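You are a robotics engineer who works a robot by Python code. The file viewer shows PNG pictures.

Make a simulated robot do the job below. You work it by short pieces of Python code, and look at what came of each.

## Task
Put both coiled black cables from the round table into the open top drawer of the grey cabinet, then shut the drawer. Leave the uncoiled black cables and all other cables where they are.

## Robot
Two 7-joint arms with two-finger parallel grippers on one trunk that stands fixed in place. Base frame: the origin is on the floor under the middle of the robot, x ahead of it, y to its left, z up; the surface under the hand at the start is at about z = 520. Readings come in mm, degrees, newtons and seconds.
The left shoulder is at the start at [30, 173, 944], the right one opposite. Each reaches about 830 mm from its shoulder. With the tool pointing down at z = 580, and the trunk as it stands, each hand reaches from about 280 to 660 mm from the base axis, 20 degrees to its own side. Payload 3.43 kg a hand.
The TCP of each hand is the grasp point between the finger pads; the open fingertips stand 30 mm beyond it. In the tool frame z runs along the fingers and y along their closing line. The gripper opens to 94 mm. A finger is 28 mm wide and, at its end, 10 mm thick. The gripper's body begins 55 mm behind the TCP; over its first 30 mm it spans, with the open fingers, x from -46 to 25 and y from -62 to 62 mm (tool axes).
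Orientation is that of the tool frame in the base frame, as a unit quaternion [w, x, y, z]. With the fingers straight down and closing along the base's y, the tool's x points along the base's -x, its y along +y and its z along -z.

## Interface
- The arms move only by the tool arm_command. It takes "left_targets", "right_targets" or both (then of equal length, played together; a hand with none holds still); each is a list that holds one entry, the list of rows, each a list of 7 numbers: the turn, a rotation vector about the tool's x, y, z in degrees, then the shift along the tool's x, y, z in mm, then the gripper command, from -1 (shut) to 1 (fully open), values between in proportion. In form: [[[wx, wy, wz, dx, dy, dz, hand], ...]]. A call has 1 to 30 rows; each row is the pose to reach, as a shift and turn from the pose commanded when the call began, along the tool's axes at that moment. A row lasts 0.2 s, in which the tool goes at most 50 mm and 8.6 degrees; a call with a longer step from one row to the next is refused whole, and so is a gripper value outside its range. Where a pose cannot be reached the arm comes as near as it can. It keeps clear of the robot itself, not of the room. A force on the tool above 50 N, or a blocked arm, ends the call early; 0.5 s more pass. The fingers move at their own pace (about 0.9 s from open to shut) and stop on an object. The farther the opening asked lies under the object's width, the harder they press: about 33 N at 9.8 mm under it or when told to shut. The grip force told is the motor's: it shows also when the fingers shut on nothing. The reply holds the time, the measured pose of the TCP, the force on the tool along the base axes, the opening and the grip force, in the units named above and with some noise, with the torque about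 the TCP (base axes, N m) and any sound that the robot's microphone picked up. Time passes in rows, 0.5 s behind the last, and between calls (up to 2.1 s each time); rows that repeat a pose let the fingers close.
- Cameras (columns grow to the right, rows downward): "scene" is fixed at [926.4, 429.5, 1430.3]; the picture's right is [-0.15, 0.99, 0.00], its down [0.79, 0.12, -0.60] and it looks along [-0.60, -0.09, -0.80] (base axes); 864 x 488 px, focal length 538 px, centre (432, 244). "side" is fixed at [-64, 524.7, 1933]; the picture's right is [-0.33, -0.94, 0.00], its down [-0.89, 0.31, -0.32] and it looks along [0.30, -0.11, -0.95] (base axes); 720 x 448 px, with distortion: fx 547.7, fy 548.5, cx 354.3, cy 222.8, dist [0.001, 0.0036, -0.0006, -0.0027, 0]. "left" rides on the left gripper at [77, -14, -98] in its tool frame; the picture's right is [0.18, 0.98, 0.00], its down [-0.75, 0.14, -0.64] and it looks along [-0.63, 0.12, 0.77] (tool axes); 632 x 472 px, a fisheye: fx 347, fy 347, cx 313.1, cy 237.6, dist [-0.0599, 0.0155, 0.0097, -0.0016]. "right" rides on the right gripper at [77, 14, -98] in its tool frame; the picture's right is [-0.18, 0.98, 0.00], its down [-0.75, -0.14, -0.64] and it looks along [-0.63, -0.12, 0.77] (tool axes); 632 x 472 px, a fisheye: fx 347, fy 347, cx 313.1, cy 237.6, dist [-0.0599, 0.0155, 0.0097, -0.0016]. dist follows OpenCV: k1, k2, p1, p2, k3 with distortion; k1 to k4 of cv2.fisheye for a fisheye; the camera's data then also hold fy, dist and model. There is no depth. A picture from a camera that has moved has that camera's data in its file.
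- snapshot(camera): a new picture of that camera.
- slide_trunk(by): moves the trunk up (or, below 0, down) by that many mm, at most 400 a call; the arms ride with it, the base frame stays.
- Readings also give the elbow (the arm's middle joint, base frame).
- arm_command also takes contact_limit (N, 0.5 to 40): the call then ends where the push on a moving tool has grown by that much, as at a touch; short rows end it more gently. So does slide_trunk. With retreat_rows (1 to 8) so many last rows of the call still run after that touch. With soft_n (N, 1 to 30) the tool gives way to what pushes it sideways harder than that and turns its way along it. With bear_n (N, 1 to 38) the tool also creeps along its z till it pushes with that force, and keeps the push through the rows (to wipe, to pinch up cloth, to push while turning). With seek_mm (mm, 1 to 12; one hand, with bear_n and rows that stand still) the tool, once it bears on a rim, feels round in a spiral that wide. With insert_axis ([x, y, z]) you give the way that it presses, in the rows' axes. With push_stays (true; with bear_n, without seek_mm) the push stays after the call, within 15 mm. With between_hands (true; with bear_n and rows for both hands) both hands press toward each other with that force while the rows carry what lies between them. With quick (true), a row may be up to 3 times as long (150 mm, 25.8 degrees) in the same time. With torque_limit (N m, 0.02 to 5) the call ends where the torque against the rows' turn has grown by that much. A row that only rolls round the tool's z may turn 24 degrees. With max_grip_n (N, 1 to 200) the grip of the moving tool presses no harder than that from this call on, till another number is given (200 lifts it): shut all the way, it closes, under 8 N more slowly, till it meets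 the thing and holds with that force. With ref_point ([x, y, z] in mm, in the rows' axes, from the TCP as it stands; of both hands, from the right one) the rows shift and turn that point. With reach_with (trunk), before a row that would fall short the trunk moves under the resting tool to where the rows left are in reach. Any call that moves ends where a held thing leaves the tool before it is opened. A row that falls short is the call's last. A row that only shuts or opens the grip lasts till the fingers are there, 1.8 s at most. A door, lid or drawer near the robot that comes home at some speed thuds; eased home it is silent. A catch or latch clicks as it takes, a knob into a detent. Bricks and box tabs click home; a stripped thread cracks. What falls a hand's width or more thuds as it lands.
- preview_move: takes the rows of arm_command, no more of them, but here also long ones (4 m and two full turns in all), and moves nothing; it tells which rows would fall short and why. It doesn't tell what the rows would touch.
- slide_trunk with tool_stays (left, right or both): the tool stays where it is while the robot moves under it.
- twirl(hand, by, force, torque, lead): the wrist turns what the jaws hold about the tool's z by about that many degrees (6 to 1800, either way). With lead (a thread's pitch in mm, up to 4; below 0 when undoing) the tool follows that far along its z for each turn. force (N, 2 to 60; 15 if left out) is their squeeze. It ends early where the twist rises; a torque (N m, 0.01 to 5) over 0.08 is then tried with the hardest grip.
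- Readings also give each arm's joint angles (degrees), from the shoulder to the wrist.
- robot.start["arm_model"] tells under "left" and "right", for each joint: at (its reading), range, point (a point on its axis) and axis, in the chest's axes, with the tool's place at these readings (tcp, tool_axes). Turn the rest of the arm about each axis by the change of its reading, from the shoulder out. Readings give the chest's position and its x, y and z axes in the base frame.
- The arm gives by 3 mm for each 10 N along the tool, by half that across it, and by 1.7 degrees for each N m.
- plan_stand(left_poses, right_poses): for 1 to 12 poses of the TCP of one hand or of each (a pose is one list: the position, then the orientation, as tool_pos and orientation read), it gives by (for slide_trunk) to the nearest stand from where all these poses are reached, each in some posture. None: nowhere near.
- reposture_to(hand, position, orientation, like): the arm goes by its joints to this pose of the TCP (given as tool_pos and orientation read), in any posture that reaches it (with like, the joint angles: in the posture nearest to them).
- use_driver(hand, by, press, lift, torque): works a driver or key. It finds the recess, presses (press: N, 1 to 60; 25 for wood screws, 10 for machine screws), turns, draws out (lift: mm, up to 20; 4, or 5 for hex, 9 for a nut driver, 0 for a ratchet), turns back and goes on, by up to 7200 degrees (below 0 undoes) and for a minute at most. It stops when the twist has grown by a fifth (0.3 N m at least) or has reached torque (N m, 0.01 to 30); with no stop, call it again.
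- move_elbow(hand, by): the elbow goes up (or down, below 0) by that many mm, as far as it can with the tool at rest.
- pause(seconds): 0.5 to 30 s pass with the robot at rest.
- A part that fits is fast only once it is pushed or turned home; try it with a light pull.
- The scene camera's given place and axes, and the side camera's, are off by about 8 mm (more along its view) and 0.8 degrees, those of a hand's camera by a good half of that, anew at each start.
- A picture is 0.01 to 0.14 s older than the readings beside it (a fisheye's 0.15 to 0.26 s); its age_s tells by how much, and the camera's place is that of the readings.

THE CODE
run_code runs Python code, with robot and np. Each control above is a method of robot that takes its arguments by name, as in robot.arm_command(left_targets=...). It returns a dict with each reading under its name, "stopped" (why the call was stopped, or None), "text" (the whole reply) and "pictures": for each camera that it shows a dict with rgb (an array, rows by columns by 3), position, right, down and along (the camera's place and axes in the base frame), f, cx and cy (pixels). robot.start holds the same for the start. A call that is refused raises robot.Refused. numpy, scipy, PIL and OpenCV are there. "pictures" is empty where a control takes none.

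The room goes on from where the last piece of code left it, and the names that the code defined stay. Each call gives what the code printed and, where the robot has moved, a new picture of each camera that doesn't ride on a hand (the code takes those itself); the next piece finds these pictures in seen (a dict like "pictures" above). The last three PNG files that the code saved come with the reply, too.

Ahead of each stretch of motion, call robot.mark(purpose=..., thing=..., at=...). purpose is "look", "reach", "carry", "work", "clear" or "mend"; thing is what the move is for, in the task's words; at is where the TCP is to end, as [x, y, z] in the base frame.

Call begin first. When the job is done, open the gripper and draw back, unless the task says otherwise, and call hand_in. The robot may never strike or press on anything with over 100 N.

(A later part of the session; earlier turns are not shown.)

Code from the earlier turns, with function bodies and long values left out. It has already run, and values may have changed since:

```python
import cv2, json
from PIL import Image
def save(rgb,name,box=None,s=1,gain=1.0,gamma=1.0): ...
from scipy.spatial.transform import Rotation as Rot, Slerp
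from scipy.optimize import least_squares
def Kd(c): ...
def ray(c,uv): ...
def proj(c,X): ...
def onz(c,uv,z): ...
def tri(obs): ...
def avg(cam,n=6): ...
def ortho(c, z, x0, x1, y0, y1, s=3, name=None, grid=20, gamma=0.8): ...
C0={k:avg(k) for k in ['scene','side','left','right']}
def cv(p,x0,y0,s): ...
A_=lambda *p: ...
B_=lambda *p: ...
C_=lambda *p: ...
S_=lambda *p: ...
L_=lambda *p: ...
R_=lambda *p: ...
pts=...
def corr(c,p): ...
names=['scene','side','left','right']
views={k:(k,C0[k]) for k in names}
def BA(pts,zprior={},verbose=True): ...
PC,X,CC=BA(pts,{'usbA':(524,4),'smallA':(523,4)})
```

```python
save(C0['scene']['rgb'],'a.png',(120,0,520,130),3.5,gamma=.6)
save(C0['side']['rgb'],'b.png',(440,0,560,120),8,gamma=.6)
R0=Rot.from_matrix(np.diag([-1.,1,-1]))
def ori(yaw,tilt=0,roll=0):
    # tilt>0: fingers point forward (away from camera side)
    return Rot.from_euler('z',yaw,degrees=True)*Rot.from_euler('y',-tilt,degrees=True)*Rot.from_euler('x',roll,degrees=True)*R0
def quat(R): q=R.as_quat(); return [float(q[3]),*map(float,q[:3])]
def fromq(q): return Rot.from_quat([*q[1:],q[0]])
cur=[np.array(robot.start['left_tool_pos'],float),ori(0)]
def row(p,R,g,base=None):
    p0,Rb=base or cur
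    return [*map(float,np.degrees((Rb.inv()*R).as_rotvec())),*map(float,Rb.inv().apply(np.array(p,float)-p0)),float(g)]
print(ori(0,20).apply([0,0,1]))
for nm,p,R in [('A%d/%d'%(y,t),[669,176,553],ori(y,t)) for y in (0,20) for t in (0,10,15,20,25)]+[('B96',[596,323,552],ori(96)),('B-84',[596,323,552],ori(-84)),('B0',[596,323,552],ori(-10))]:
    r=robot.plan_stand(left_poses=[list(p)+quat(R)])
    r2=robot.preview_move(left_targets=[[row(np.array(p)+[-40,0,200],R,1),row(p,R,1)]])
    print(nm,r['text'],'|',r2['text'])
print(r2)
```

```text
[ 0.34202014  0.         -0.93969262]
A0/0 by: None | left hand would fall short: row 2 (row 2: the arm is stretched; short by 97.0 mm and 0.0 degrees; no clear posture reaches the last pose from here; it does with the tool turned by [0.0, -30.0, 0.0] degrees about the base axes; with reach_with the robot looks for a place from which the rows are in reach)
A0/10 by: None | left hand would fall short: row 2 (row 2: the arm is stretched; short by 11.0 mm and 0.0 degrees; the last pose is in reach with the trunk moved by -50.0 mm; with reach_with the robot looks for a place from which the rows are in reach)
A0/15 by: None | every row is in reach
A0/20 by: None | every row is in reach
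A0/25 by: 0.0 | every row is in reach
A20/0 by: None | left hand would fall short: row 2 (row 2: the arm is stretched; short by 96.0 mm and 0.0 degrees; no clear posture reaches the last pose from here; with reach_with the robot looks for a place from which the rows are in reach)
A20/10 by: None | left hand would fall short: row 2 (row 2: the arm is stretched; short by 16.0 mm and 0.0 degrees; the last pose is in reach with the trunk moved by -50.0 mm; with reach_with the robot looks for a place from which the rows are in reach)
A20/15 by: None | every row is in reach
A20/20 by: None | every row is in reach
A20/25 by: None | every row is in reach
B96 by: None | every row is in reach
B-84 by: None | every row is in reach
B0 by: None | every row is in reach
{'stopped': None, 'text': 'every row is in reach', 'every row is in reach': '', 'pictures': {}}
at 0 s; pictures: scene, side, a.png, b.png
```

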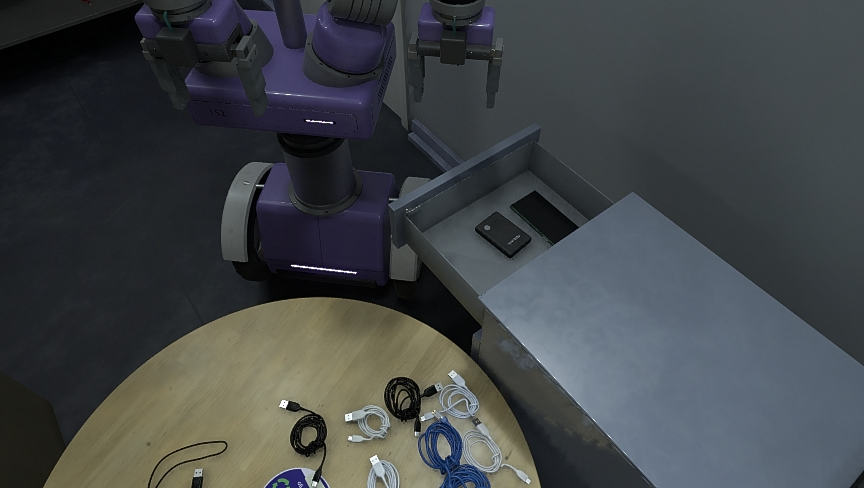

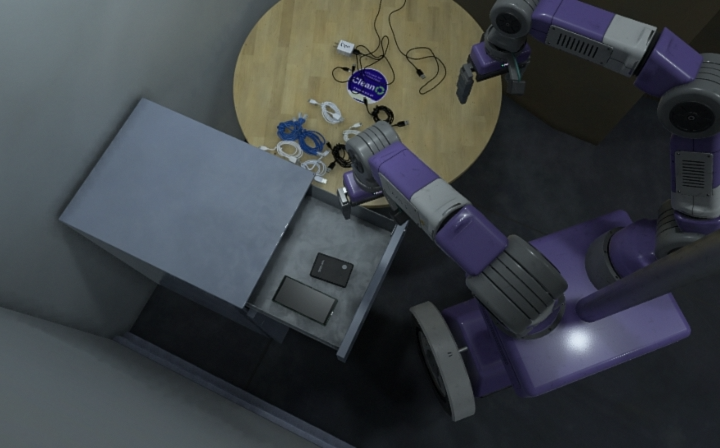

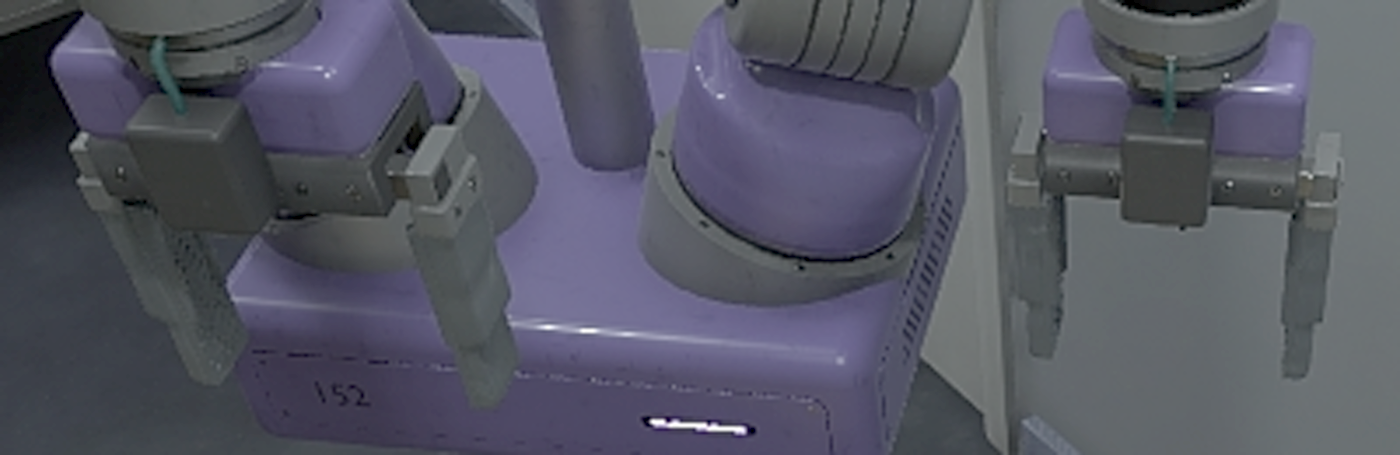

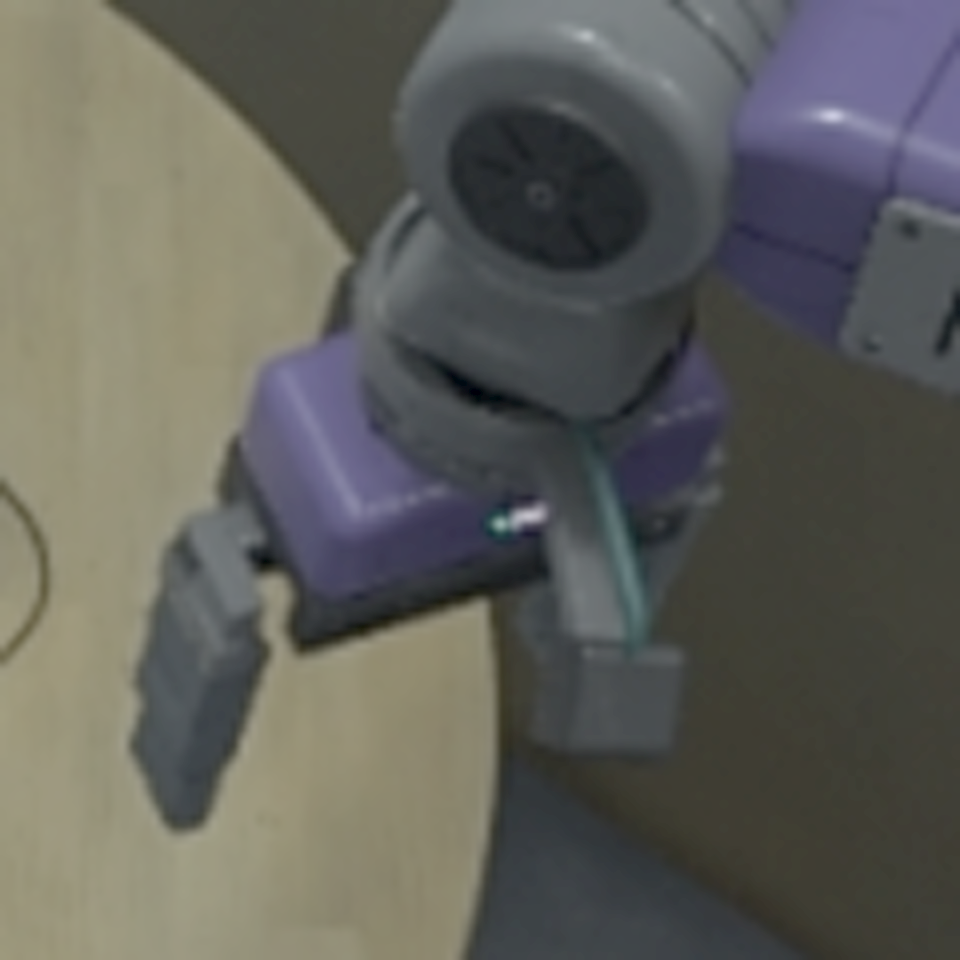

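```python
from scipy.optimize import differential_evolution
from scipy.spatial import cKDTree
O=X['frontR_in'][:2]; V=(X['frontL_in']-X['frontR_in']+X['cabFL']-X['cabFR'])[:2]; V/=np.linalg.norm(V); U=np.array([V[1],-V[0]])
print(O,U,V,np.degrees(np.arctan2(U[1],U[0])))
def touv(p): p=np.array(p,float); return np.stack([(p[...,:2]-O)@U,(p[...,:2]-O)@V],-1)
def fromuv(u,v,z): return np.r_[O+u*U+v*V,z]
pb=np.array([touv(onz(CC['left'],L_(*p)[1],609)) for p in [(701,100),(777,49),(856,158),(786,205)]])
print('pb',pb.round())
for k in ['cabFR','cabFL','floorBR','sideTopFR','frontL_out']: print(k,touv(X[k]).round(1))
print('floor corners',[touv(onz(CC['left'],L_(*p)[1],594)).round() for p in [(508,138),(692,372),(1033,172)]], touv(onz(CC['scene'],B_(634,278)[1],594)))
im=ortho(CC['scene'],528,540,770,100,400,1,grid=0,gamma=1)
m=(im.max(2)<45); xs,ys=np.nonzero(m); pp=np.stack([xs+540,ys+100],1).astype(float)
cA=np.array([679,178.]);cB=np.array([598,323.])
pA=np.vstack([pp[(pp[:,1]<225)&(pp[:,0]<735)][::12],[[629,114],[643,114],[757,205],[757,213],[745,210]]])-cA
pB=np.vstack([pp[(pp[:,1]>280)&(pp[:,0]<660)][::12],[[561,382],[573,389],[658,353],[658,361]]])-cB
def box(x,y,z,n=3): return np.array([[a,b,c] for a in np.linspace(*x,n) for b in np.linspace(*y,n) for c in np.linspace(*z,n)])
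def grip_pts(w):
    g=[box((-25,25),(-52,52),(-120,-55)),box((-46,-25),(-18,18),(-95,-55)),box((65,107),(-34,4),(-130,-86))]
    for s in (1,-1): g+= [box((-14,14),(s*w/2,s*(w/2+10)),(5,30)),box((-14,14),(s*w/2,s*(w/2+15)),(-80,5),4)]
    return np.vstack(g)
def sdpoly(p,poly):
    d=[]
    c=poly.mean(0)
    for i in range(4):
        e=poly[(i+1)%4]-poly[i]; n=np.array([e[1],-e[0]])/np.linalg.norm(e)
        if n@(c-poly[i])>0:n=-n
        d.append((p-poly[i])@n)
    return np.max(d,0)
def clear3(Pw):
    q=touv(Pw);z=Pw[:,2]
    return [np.maximum(q[:,0]-3,z-700).min(),np.maximum(q[:,1]-22,z-682).min(),np.maximum(233-q[:,0],z-709).min(),np.maximum(sdpoly(q,pb),z-612).min()]
def r2(a): a=np.radians(a); return np.array([[np.cos(a),-np.sin(a)],[np.sin(a),np.cos(a)]])
gA,gB=grip_pts(72),grip_pts(88)
def place(u,v,rot,pc,yaw,tilt,g):
    c=fromuv(u,v,594); q=touv(c[:2]+pc@r2(rot).T)
    R=ori(yaw+rot,tilt); tcp=c+[0,0,14*np.sin(np.radians(tilt))+1]-R.apply([0,0,30])
    return q,[q[:,0].min()-3,243-q[:,0].max(),q[:,1].min()-22,sdpoly(q,pb).min()],clear3(tcp+R.apply(g))
def cost(x,v=False):
    qa,ca,ga=place(*x[:3],pA,x[6],18,gA); qb,cb,gb=place(*x[3:6],pB,97,0,gB)
    d=cKDTree(qa).query(qb)[0].min()
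    if v: print(np.round(x),np.round(ca),np.round(ga),np.round(cb),np.round(gb),round(d))
    return -min(min(ca),min(cb),min(ga)-2,min(gb)-2,d-2)
for ra,rb in [((0,100),(-60,70)),((-40,30),(-60,70))]:
    s=differential_evolution(cost,[(130,210),(50,140),ra,(40,110),(50,120),rb,(5,40)],seed=1,maxiter=60,popsize=12,polish=False)
    cost(s.x,True)
```

```text
[323.20787946 267.04286946] [0.70423767 0.7099643 ] [-0.7099643   0.70423767] 45.2320104777577
pb [[ 62. 141.]
 [ 57. 203.]
 [150. 212.]
 [156. 151.]]
cabFR [ 2.332e+02 -1.000e-01]
cabFL [233.2 363.1]
floorBR [245.5  20.3]
sideTopFR [ 4.4 20.2]
frontL_out [-18.4 362.3]
floor corners [array([14., 20.]), array([245.,  21.]), array([230., 345.])] [  3.08572753 343.82412243]
[155.  93.  42.  74.  86.  55.  15.] [99.  8.  9. 27.] [10. 10. 55. 10.] [ 25. 115.  30.  11.] [10. 25. 97. 32.] 11
[177. 101. -29.  77.  68.  47.  34.] [98. 11. 12. 12.] [36. 35. 17. 26.] [ 35. 107.  14.  13.] [13. 13. 96. 57.] 13
at 0 s; pictures: none, as the robot has not moved
```

```python
from scipy.interpolate import PchipInterpolator
def path(wps,g0,step=38,astep=7.5,base=None,ease=True,nmin=2):
    p0,Rb=base or cur
    Ps=np.array([p0]+[w[0] for w in wps],float); Rs=Rot.concatenate([Rb]+[w[1] for w in wps]); Gs=[g0]+[w[2] for w in wps]
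    seg=[max(np.linalg.norm(Ps[i+1]-Ps[i])/step,np.degrees((Rs[i].inv()*Rs[i+1]).magnitude())/astep,1e-3) for i in range(len(wps))]
    T=np.r_[0,np.cumsum(seg)]; f=PchipInterpolator(T,Ps); sl=Slerp(T,Rs)
    n=max(nmin,int(np.ceil(T[-1]+(1.5 if ease else 0))))
    while True:
        w=np.ones(n)
        if ease and n>=4: w[0]=w[-1]=.45; w[1]=w[-2]=.8
        ts=np.clip(np.cumsum(w)/w.sum()*T[-1],0,T[-1]); t0=np.r_[0,ts]
        pp=f(t0);rr=sl(t0)
        if np.linalg.norm(np.diff(pp,axis=0),axis=1).max()<48 and np.degrees((rr[:-1].inv()*rr[1:]).magnitude()).max()<8.2: break
        n+=1
    return [row(f(t),sl(t),np.interp(t,T,Gs),(p0,Rb)) for t in ts]
G=[1.0]
def gw(w): return w/47-1
def show(r):
    print('stopped:',r['stopped'])
    print('\n'.join(l for l in r['text'].split('\n') if not l.startswith('right_') or l.startswith('right_tool') or l.startswith('right_contact')))
def go(wps,step=38,astep=7.5,ease=True,nmin=2,**kw):
    global last
    rows=path(wps,G[0],step,astep,ease=ease,nmin=nmin)
    r=robot.arm_command(left_targets=[rows],**kw); last=r
    if r['stopped']: cur[0]=np.array(r['left_tool_pos'],float);cur[1]=fromq(r['left_orientation'])
    else: cur[0]=np.array(wps[-1][0],float);cur[1]=wps[-1][1]
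    G[0]=wps[-1][2]
    print(len(rows),'rows; aim',np.round(wps[-1][0],1));show(r);return r
def prev(wps,**k):
    rows=path(wps,G[0],**k); print(len(rows),robot.preview_move(left_targets=[rows])['text'])
for yaw,t in [(15,20),(25,20),(30,20),(30,23),(15,23)]:
    R=ori(yaw,t); tcp=np.r_[cA,520+14*np.sin(np.radians(t))+1]-R.apply([0,0,30])
    print(yaw,t,tcp.round(),'wrist',(tcp-R.apply([0,0,205])).round(),np.linalg.norm(tcp-R.apply([0,0,205])-[30,173,944]))
    prev([(tcp+[-10,5,55],R,gw(86)),(tcp,R,gw(86))])
am=robot.start['arm_model']['left'];pt=np.array(am['point']);print(np.linalg.norm(pt[3]-pt[1]),np.linalg.norm(pt[5]-pt[3]))
```

```text
15 20 [669. 175. 554.] wrist [601. 157. 747.] 604.7040011038379
18 every row is in reach
25 20 [670. 174. 554.] wrist [606. 144. 747.] 609.7171569134139
18 every row is in reach
30 20 [670. 173. 554.] wrist [609. 138. 747.] 613.1030356070834
18 every row is in reach
30 23 [669. 172. 554.] wrist [599. 132. 743.] 605.365229461274
18 every row is in reach
15 23 [668. 175. 554.] wrist [590. 154. 743.] 595.6357227992643
18 every row is in reach
324.37166953974264 299.7263585339134
at 0 s; pictures: scene, side
```

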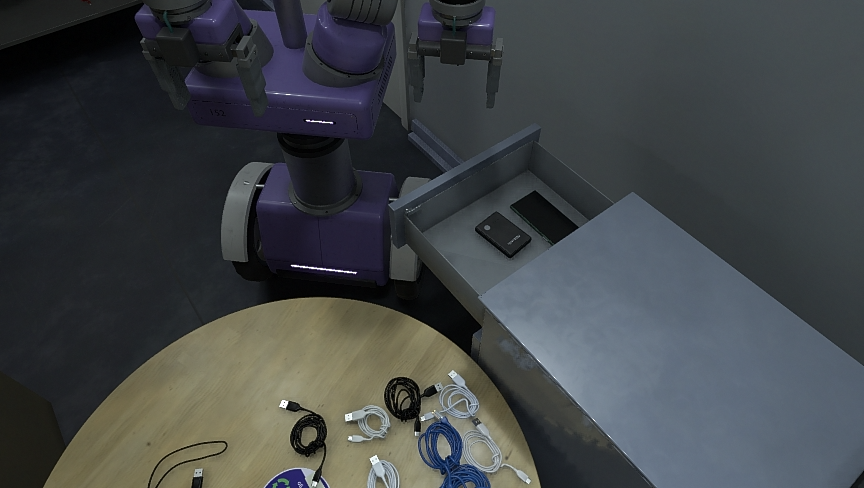

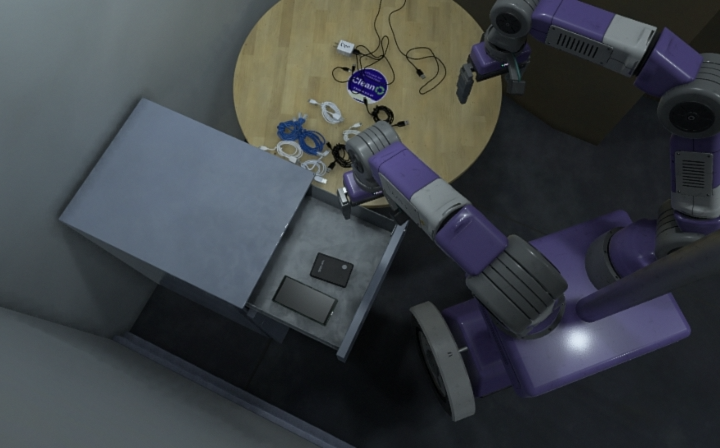

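```python
RA=ori(25,20); tA=np.r_[cA,520+14*np.sin(np.radians(20))+1]-RA.apply([0,0,30])
robot.mark(purpose='reach',thing='first coiled black cable',at=[float(v) for v in tA])
r=go([(np.array([520,280,755.]),ori(15,12),gw(90)),(tA+[-12,0,50],RA,gw(86))])
C1={k:avg(k,4) for k in ['left','scene','side']}
save(C1['left']['rgb'],'l.png',s=2,gamma=.8)
ortho(corr(C1['left'],PC['left']),528,540,780,80,420,3,'a.png')
```

```text
16 rows; aim [657.7 173.7 604. ]
stopped: None
time: 3.7
left_tool_pos: [655.4, 171.7, 603.2]
left_orientation: [0.168, -0.212, 0.962, 0.035]
left_contact_force: [0.1, 0.0, -0.4]
left_ft_torque: [0.0, -0.02, 0.03]
left_grip_width: 87.9
left_finger_force: 0.1
left_joint angles: [-2.5, 78.3, -10.2, 55.9, -35.1, 32.1, 51.5]
left_elbow: [354.5, 176.4, 974.2]
right_tool_pos: [422.2, 81.1, 1019.2]
right_contact_force: [-0.6, -0.1, 0.5]
left joints allow a turn about the tool's z of: [240.0, -10.0]
trunk travel left (down, up): [-61.0, 349.0]
chest position: [-0.7, -0.0, 943.4]
chest axes: [[1.0, 0.0, 0.0001], [0.0, 1.0, -0.0002], [-0.0001, 0.0002, 1.0]]
at 4 s; pictures: scene, side, l.png, a.png
```

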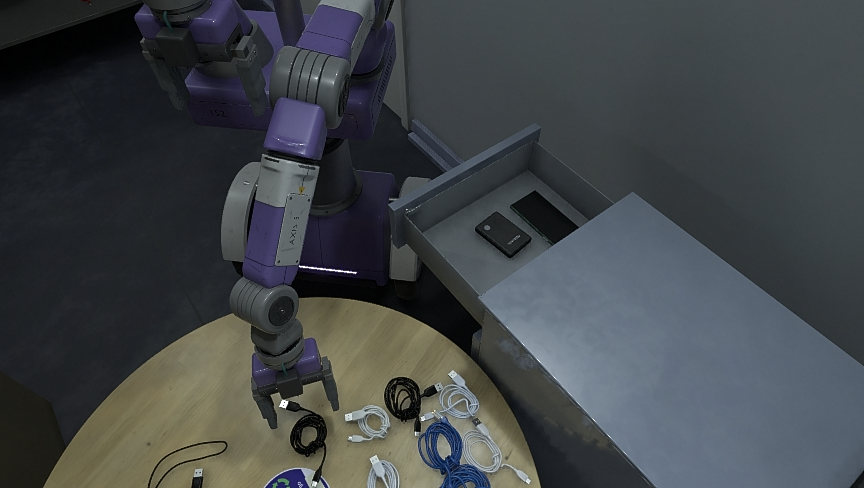

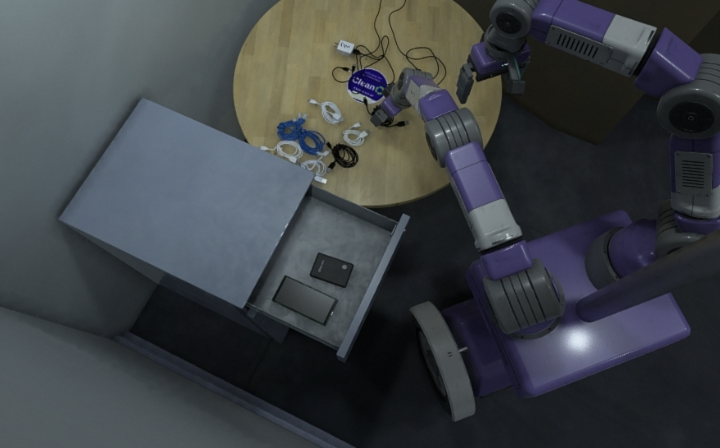

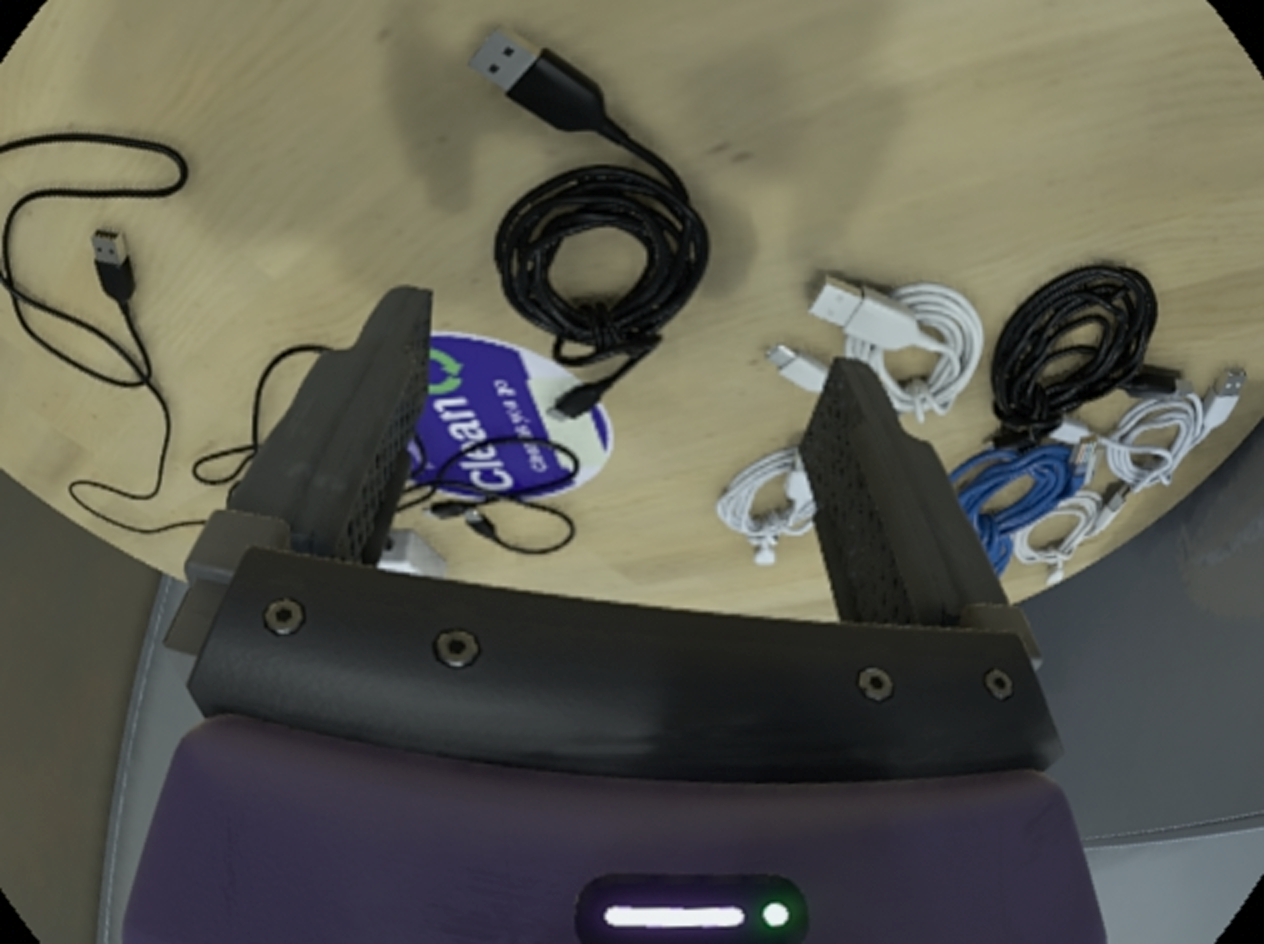

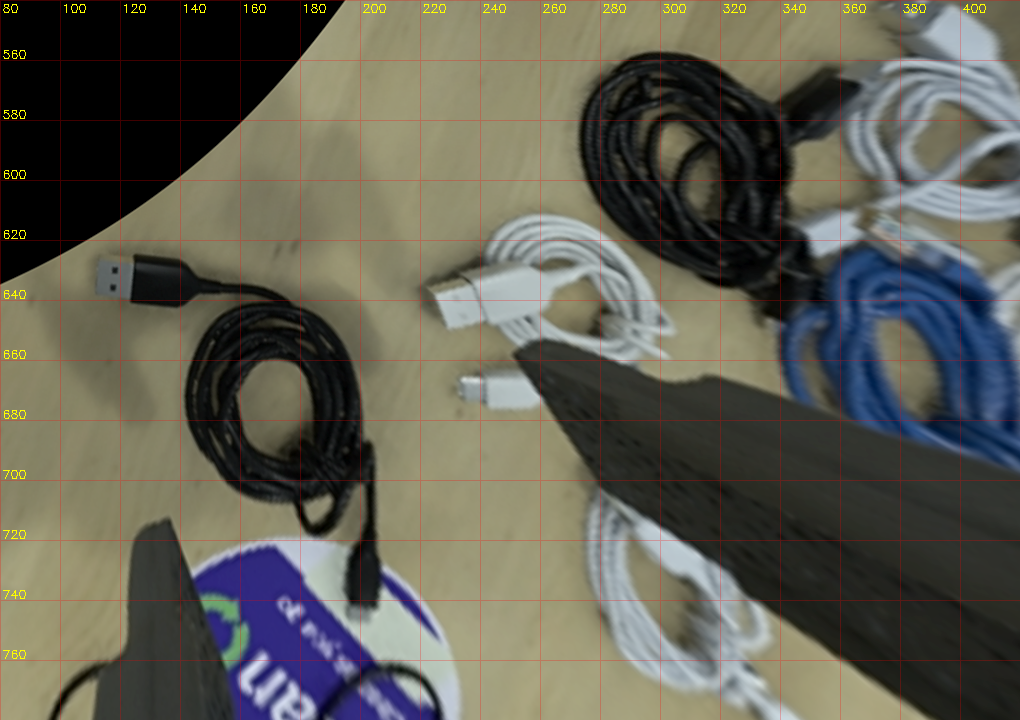

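```python
views['l1']=('left',C1['left'])
L1=lambda *p:('l1',cv(p,0,0,2))
pts['usbA'].append(L1(502,60)); pts['usbW2'].append(L1(835,300)); pts['usbW'].append(L1(1232,383)); pts['smallA'].append(L1(557,413))
pts['mark1']=[A_(298,277),L1(740,157)]
pts['smallW2']=[A_(450,440),L1(780,356),L_(443,468),R_(840,317)]
pts['frontR_out']=[pts['frontR_out'][0],pts['frontR_out'][2]]
pts.pop('smallW3')
PC,X,CC=BA(pts,{'mark1':(520,5)})
a=ortho(CC['l1'],530,610,770,100,260,4); b=ortho(CC['scene'],530,610,770,100,260,4)
Image.fromarray(np.hstack([a,b])).save('a.png')
# finger model overlay
def overlay(c,r,s=2,box=None,name='l.png'):
    p=np.array(r['left_tool_pos']);R=fromq(r['left_orientation']);w=r['left_grip_width']
    im=c['rgb'];x0=y0=0
    if box: im=im[box[1]:box[3],box[0]:box[2]];x0,y0=box[:2]
    im=cv2.resize((255*(im/255.)**.7).astype(np.uint8),None,fx=s,fy=s,interpolation=cv2.INTER_CUBIC)
    for sg in (1,-1):
        q=[[14,sg*w/2,0],[14,sg*w/2,30],[14,sg*(w/2+10),30],[-14,sg*(w/2+10),30],[-14,sg*w/2,30],[14,sg*w/2,30],[-14,sg*w/2,30],[-14,sg*w/2,0]]
        uv=(proj(c,p+R.apply(q))-[x0,y0]+.5)*s-.5
        cv2.polylines(im,[uv.round().astype(np.int32)],False,(255,0,0),1)
    Image.fromarray(im).save(name)
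overlay(CC['l1'],last)
overlay(corr(C1['scene'],PC['scene']),last,7,(235,340,355,460),'b.png')
print(C1['left']['position'], np.array(last['left_tool_pos'])+fromq(last['left_orientation']).apply([77,-14,-98]))
```

```text
[[-2.28  2.25 -7.72 -0.44  0.02  0.55]
 [ 0.51 -2.31  3.17  0.13 -0.09  0.26]
 [ 0.75 -0.35 -5.9   0.23  0.11  0.09]
 [ 0.34 -0.13  4.35 -0.16 -0.06 -0.09]]
cabFR [488.7 433.3 704.1] [0.1, 0.8, 0.4, 0.0]
cabFL [230.8 690.5 708.6] [0.1, 0.3, 0.2]
frontR_out [311.9 255.1 697. ] [0.3, 0.2]
frontR_in [324.2 267.2 696.2] [0.1, 0.1]
frontL_in [ 66.  524.4 695.4] [0.0, 0.0]
frontL_out [ 53.1 511.2 696. ] [0.0, 0.0]
button [268.9 436.9 608. ] [0.1, 0.3, 0.1]
pb1 [220.6 452.1 601.9] [0.0, 0.2, 0.1]
pb2 [279.8 523.9 604.6] [0.3, 0.0, 0.2]
phone1 [198.5 480.1 598.7] [0.1, 0.2, 0.1]
floorBR [483.  456.5 590. ] [0.6, 0.4]
sideTopFR [312.9 284.7 677.6] [0.7, 0.4]
usbA [638.4 119.5 519.7] [0.1, 0.5, 0.3, 0.1]
smallA [756.6 205.8 518.4] [1.1, 0.5, 0.3, 0.5]
usbB [570.5 382.1 522.6] [0.1, 0.3, 0.4, 0.4]
usbW [542.7 403.8 519.1] [0.5, 0.7, 0.7, 0.5, 0.4]
smallB [654.7 357.3 517.9] [0.1, 0.1, 0.3]
usbW2 [645.4 236.8 522.9] [0.4, 0.5, 0.8, 0.3]
mark1 [628.7 183.9 517.3] [1.8, 0.4]
smallW2 [678.8 247.  518.3] [0.6, 0.3, 0.8, 0.1]
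[565.  115.1 669.7] [565.3183957  114.90384423 669.44576406]
at 4 s; pictures: a.png, l.png, b.png
```

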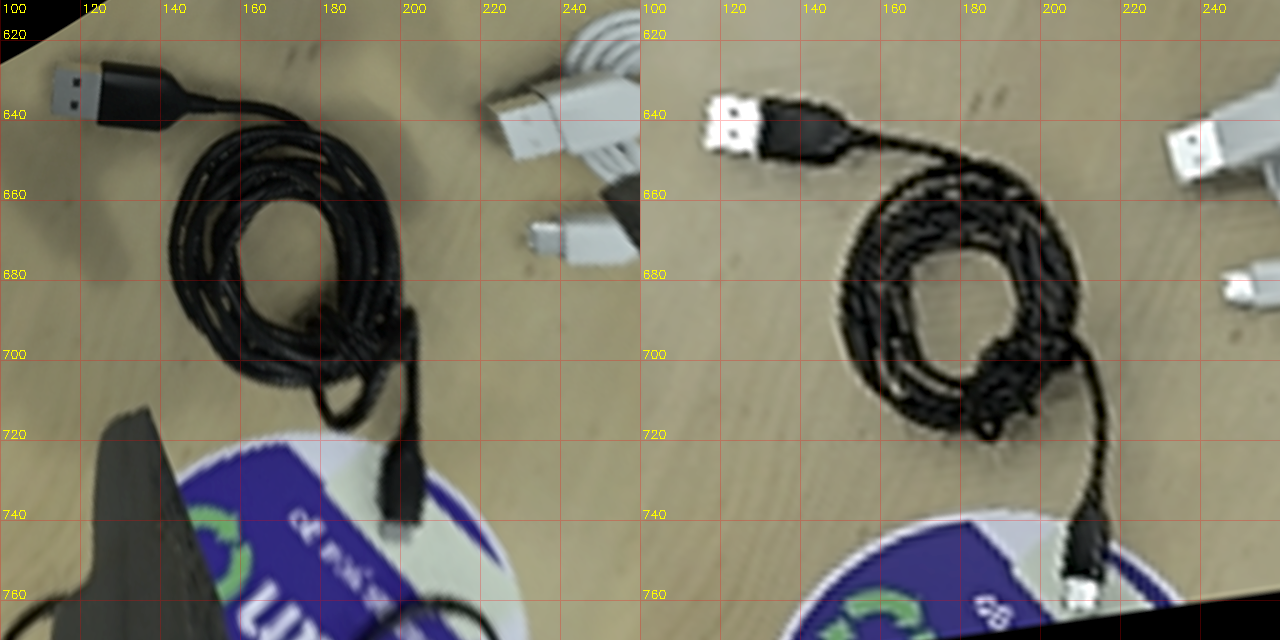

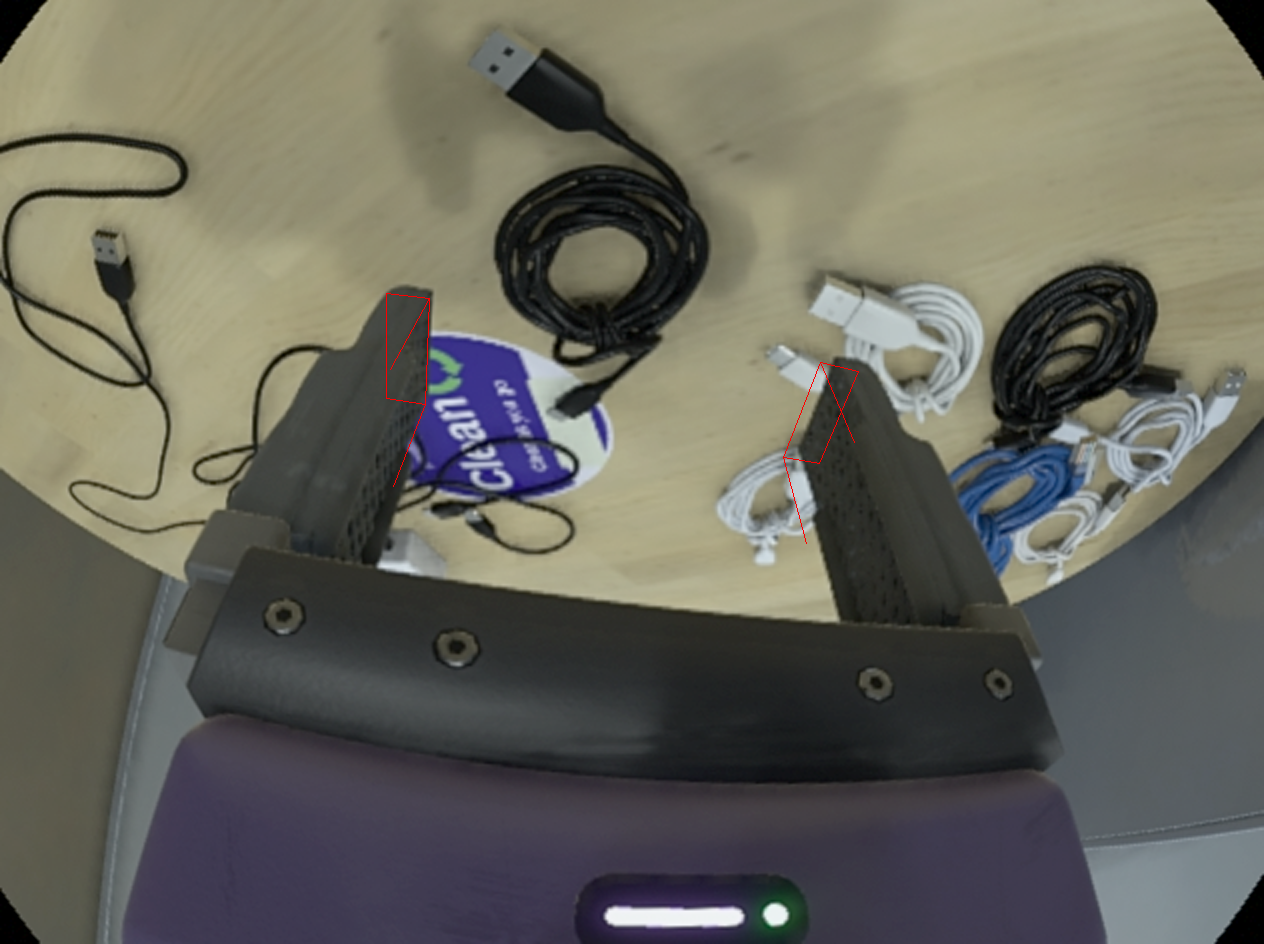

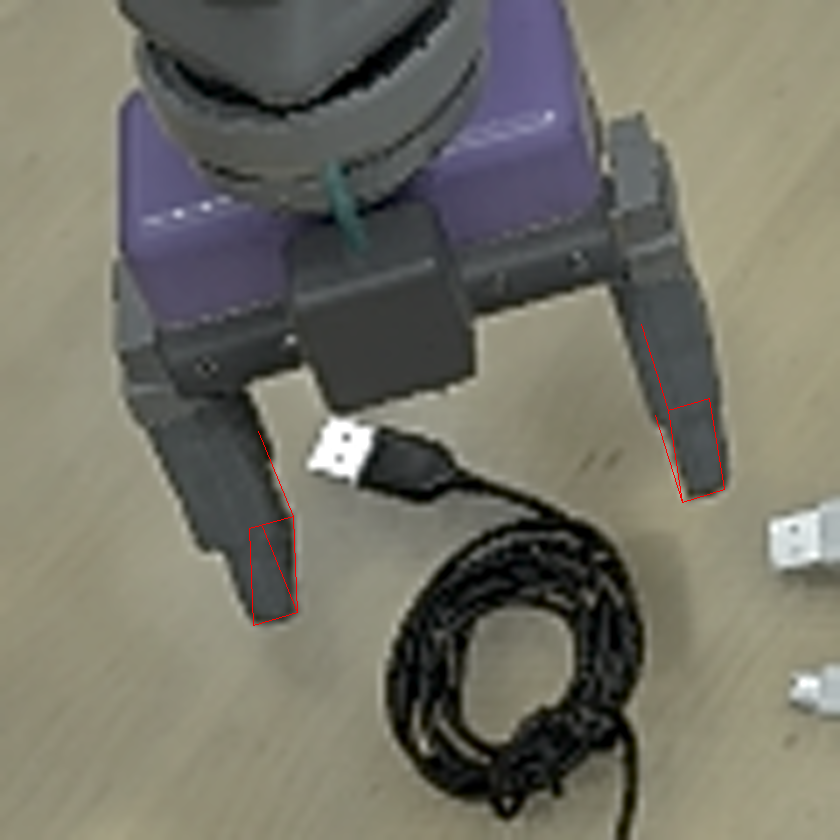

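```python
p=np.array(last['left_tool_pos']);R=fromq(last['left_orientation']);w=last['left_grip_width']
known=[(p+R.apply(q),o) for q,o in [([14,-w/2,30],L1(434,290)),([14,w/2,30],L1(835,356)),([-14,w/2,30],L1(797,450)),([14,-w/2-10,30],L1(390,286)),([14,w/2+10,30],L1(871,364)),
  ([-14,w/2,30],('scene',cv((683,500),235,340,7))),([-14,-w/2-10,30],('scene',cv((254,625),235,340,7)))]]
def BA(pts,zprior={},verbose=True):
    keys=list(pts)
    X0=np.array([tri([(views[c][1],uv) for c,uv in pts[k]])[0] for k in keys])
    sig=np.array([[5,5,8,.5,.5,.5]]*2+[[3,3,4,.3,.3,.3]]*2)
    lv=[v for v,(n,c) in views.items() if n=='left']
    def cams(x,extra=True):
        p=x[:24].reshape(4,6);e=x[24:24+6*len(lv)].reshape(-1,6)
        return {v:corr(c,p[names.index(n)]+(e[lv.index(v)] if extra and v in lv else 0)) for v,(n,c) in views.items()}
    n0=24+6*len(lv)
    def f(x):
        X=x[n0:].reshape(-1,3);cs=cams(x);c0=cams(x,False)
        r=[(x[:24].reshape(4,6)/sig).ravel(),(x[24:n0].reshape(-1,6)/[1,1,1,.2,.2,.2]).ravel()]
        for Xk,(c,uv) in known: r.append((proj(c0[c],Xk)-uv)/1.)
        for k,Xk in zip(keys,X):
            for c,uv in pts[k]: r.append((proj(cs[c],Xk)-uv)/.7)
            if k in zprior: r.append([(Xk[2]-zprior[k][0])/zprior[k][1]])
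        return np.concatenate(r)
    s=least_squares(f,np.r_[np.zeros(n0),X0.ravel()],loss='soft_l1',f_scale=2)
    p=s.x[:24].reshape(4,6);X=s.x[n0:].reshape(-1,3);cs=cams(s.x)
    if verbose:
        print(s.x[:n0].reshape(-1,6).round(2))
        for k,Xk in zip(keys,X): print(k,Xk.round(1),[round(float(np.linalg.norm(proj(cs[c],Xk)-uv)),1) for c,uv in pts[k]])
    return dict(zip(names,p)),dict(zip(keys,X)),cs
pts['mark1']=[('scene',cv((608,457),235,340,7)),L1(740,157)]
pts['mark2']=[('scene',cv((588,463),235,340,7)),L1(720,148)]
pts['holeA']=[A_(243,432),L1(598,264),S_(652,463),R_(771,328)]
PC,X,CC=BA(pts)
a=ortho(CC['l1'],522,610,770,100,260,4); b=ortho(CC['scene'],522,610,770,100,260,4)
Image.fromarray(np.hstack([a,b])).save('a.png')
save(C1['left']['rgb'],'l.png',(220,0,380,220),5,gamma=.55)
save(C1['left']['rgb'],'b.png',(470,110,632,260),6,gamma=.55)
```

```text
[[-2.5   2.01 -5.56 -0.57 -0.02  0.59]
 [ 0.98 -3.75  9.45  0.2  -0.12  0.25]
 [-1.63 -0.06 -2.68 -0.02  0.12  0.27]
 [ 1.    0.32  7.1  -0.26 -0.01 -0.07]
 [ 0.46 -0.21 -0.29  0.05  0.02 -0.06]
 [ 0.47 -0.03 -0.87  0.01  0.23  0.06]]
cabFR [490.9 432.2 704.6] [0.2, 1.0, 0.6, 0.1]
cabFL [234.4 688.4 708.6] [0.2, 0.3, 0.2]
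frontR_out [314.6 254.9 697. ] [0.3, 0.2]
frontR_in [326.8 266.9 696.2] [0.1, 0.1]
frontL_in [ 70.2 523.  695.1] [0.0, 0.0]
frontL_out [ 57.3 509.9 695.6] [0.0, 0.0]
button [272.4 435.9 608.6] [0.1, 0.4, 0.1]
pb1 [224.3 451.1 602.4] [0.1, 0.2, 0.1]
pb2 [283.3 522.5 605.2] [0.3, 0.1, 0.2]
phone1 [202.3 478.9 599.2] [0.1, 0.2, 0.2]
floorBR [486.1 455.5 590. ] [0.6, 0.3]
sideTopFR [315.7 284.4 677.7] [0.7, 0.4]
usbA [640.1 120.2 521.4] [0.3, 0.4, 0.4, 0.2]
smallA [757.8 206.  519.6] [0.8, 0.7, 0.1, 0.3]
usbB [572.7 381.3 524.1] [0.2, 0.3, 0.4, 0.5]
usbW [545.  402.9 521. ] [0.5, 0.6, 0.6, 0.5, 0.3]
smallB [656.5 356.6 519.6] [0.2, 0.1, 0.4]
usbW2 [647.2 236.5 524.3] [0.3, 0.6, 0.7, 0.2]
mark1 [631.1 184.7 517.3] [0.0, 0.0]
smallW2 [680.5 246.7 519.8] [0.5, 0.3, 0.7, 0.2]
mark2 [632.9 179.6 515.8] [0.2, 0.0]
holeA [685.7 177.  518.3] [0.4, 0.2, 0.5, 0.6]
at 4 s; pictures: a.png, l.png, b.png
```

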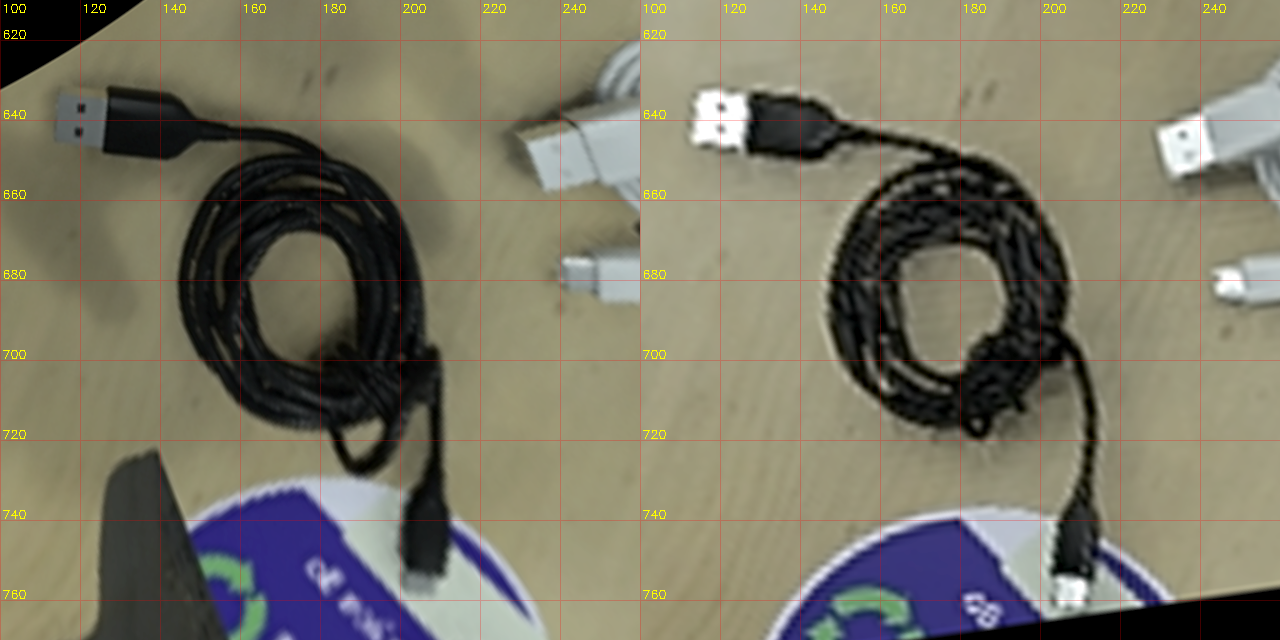

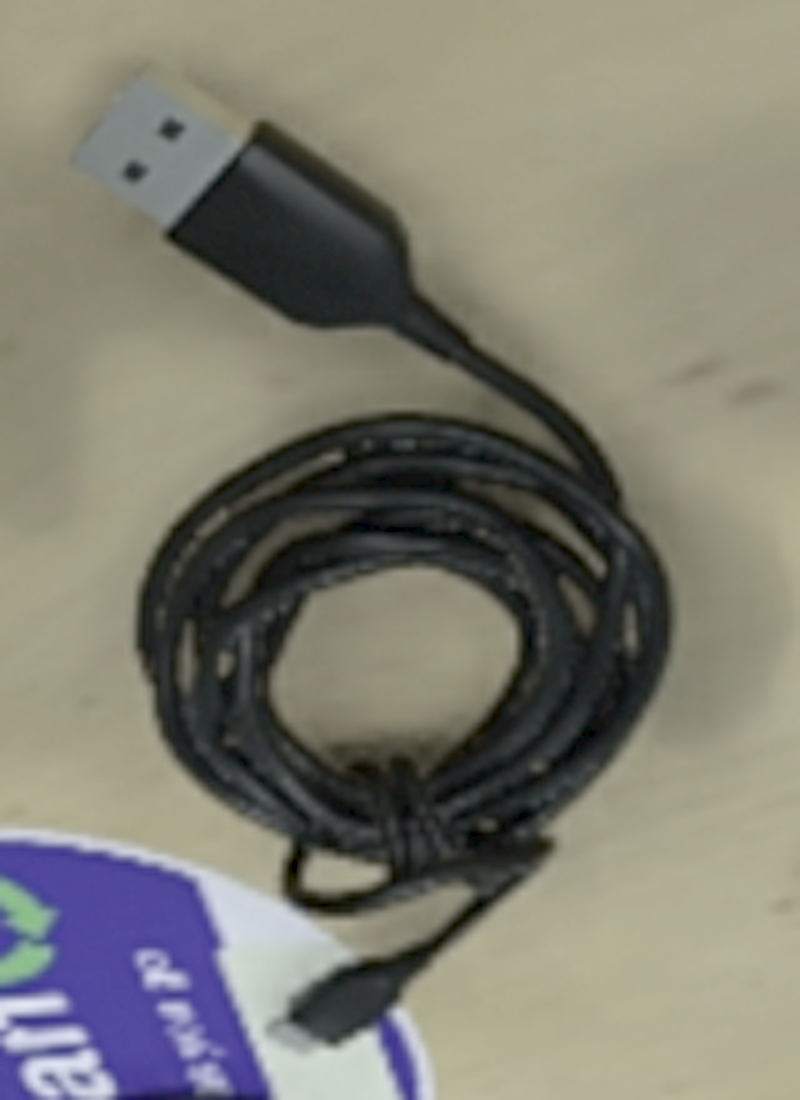

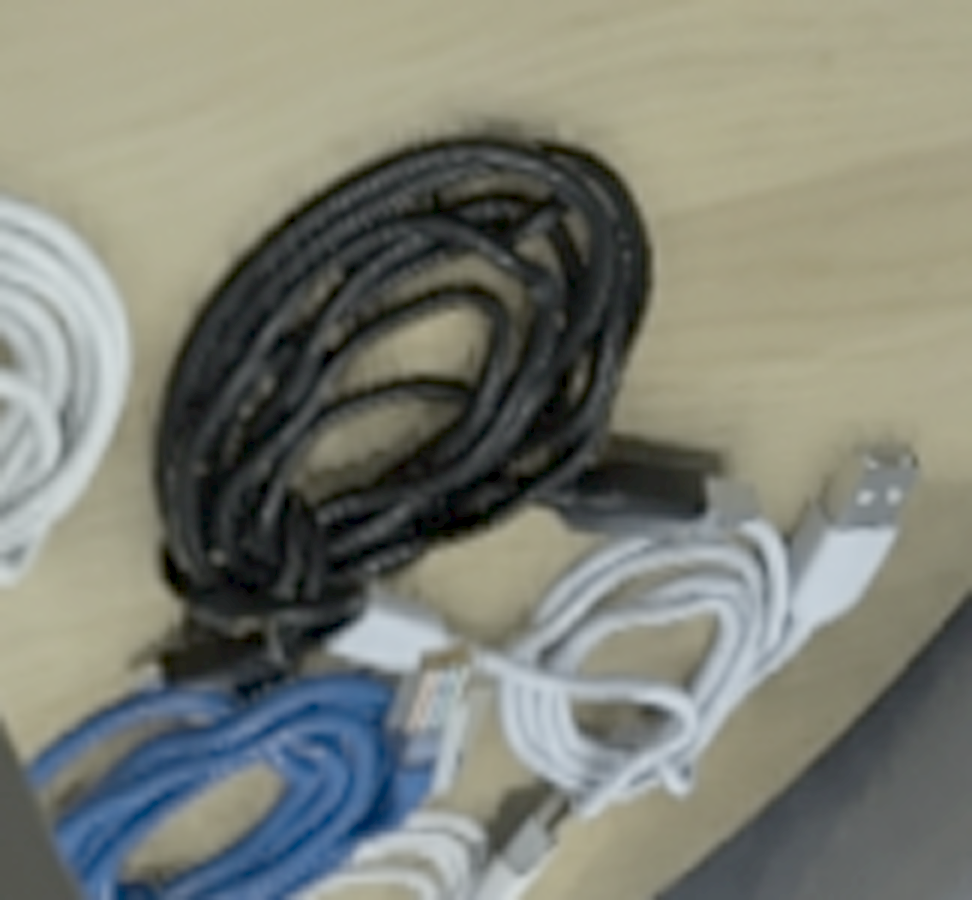

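```python
def sync(): cur[0]=np.array(last['left_tool_pos'],float);cur[1]=fromq(last['left_orientation'])
sync()
cA=np.array([683,176.]); fw=r2(25)@[1,0]
tA=np.r_[cA+2*fw,516+4.8]-RA.apply([0,0,30])
robot.mark(purpose='reach',thing='first coiled black cable',at=[float(v) for v in tA])
r=go([(tA+[-2,0,18],RA,gw(84)),(tA+[0,0,-.5],RA,gw(84))],step=6,contact_limit=3)
c=avg('left',3);save(c['rgb'],'l.png',s=2,gamma=.7)
```

```text
12 rows; aim [675.5 172.5 548.5]
stopped: stopped in row 12 (left hand): the force on the tool changed by as much as was asked; the commanded pose now lies on the row's line, as far along as the tool got
time: 6.9
left_tool_pos: [676.7, 174.5, 554.4]
left_orientation: [0.168, -0.216, 0.961, 0.04]
left_contact_force: [-0.6, 0.2, 1.1]
left_ft_torque: [-0.01, 0.0, -0.02]
left_grip_width: 85.2
left_finger_force: 0.1
left_joint angles: [2.0, 93.8, -7.0, 31.0, -33.0, 40.2, 44.4]
left_elbow: [350.5, 168.8, 885.9]
right_tool_pos: [422.1, 80.9, 1019.0]
right_contact_force: [0.1, -0.4, 0.0]
left joints allow a turn about the tool's z of: [220.0, -140.0]
trunk travel left (down, up): [-60.0, 350.0]
chest position: [-0.8, -0.2, 943.3]
chest axes: [[1.0, 0.0, 0.0001], [0.0, 1.0, 0.0], [-0.0001, 0.0, 1.0]]
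stopped in row 12 (left hand): the force on the tool changed by as much as was asked; the commanded pose now lies on the row's line, as far along as the tool got
at 7 s; pictures: scene, side, l.png
```

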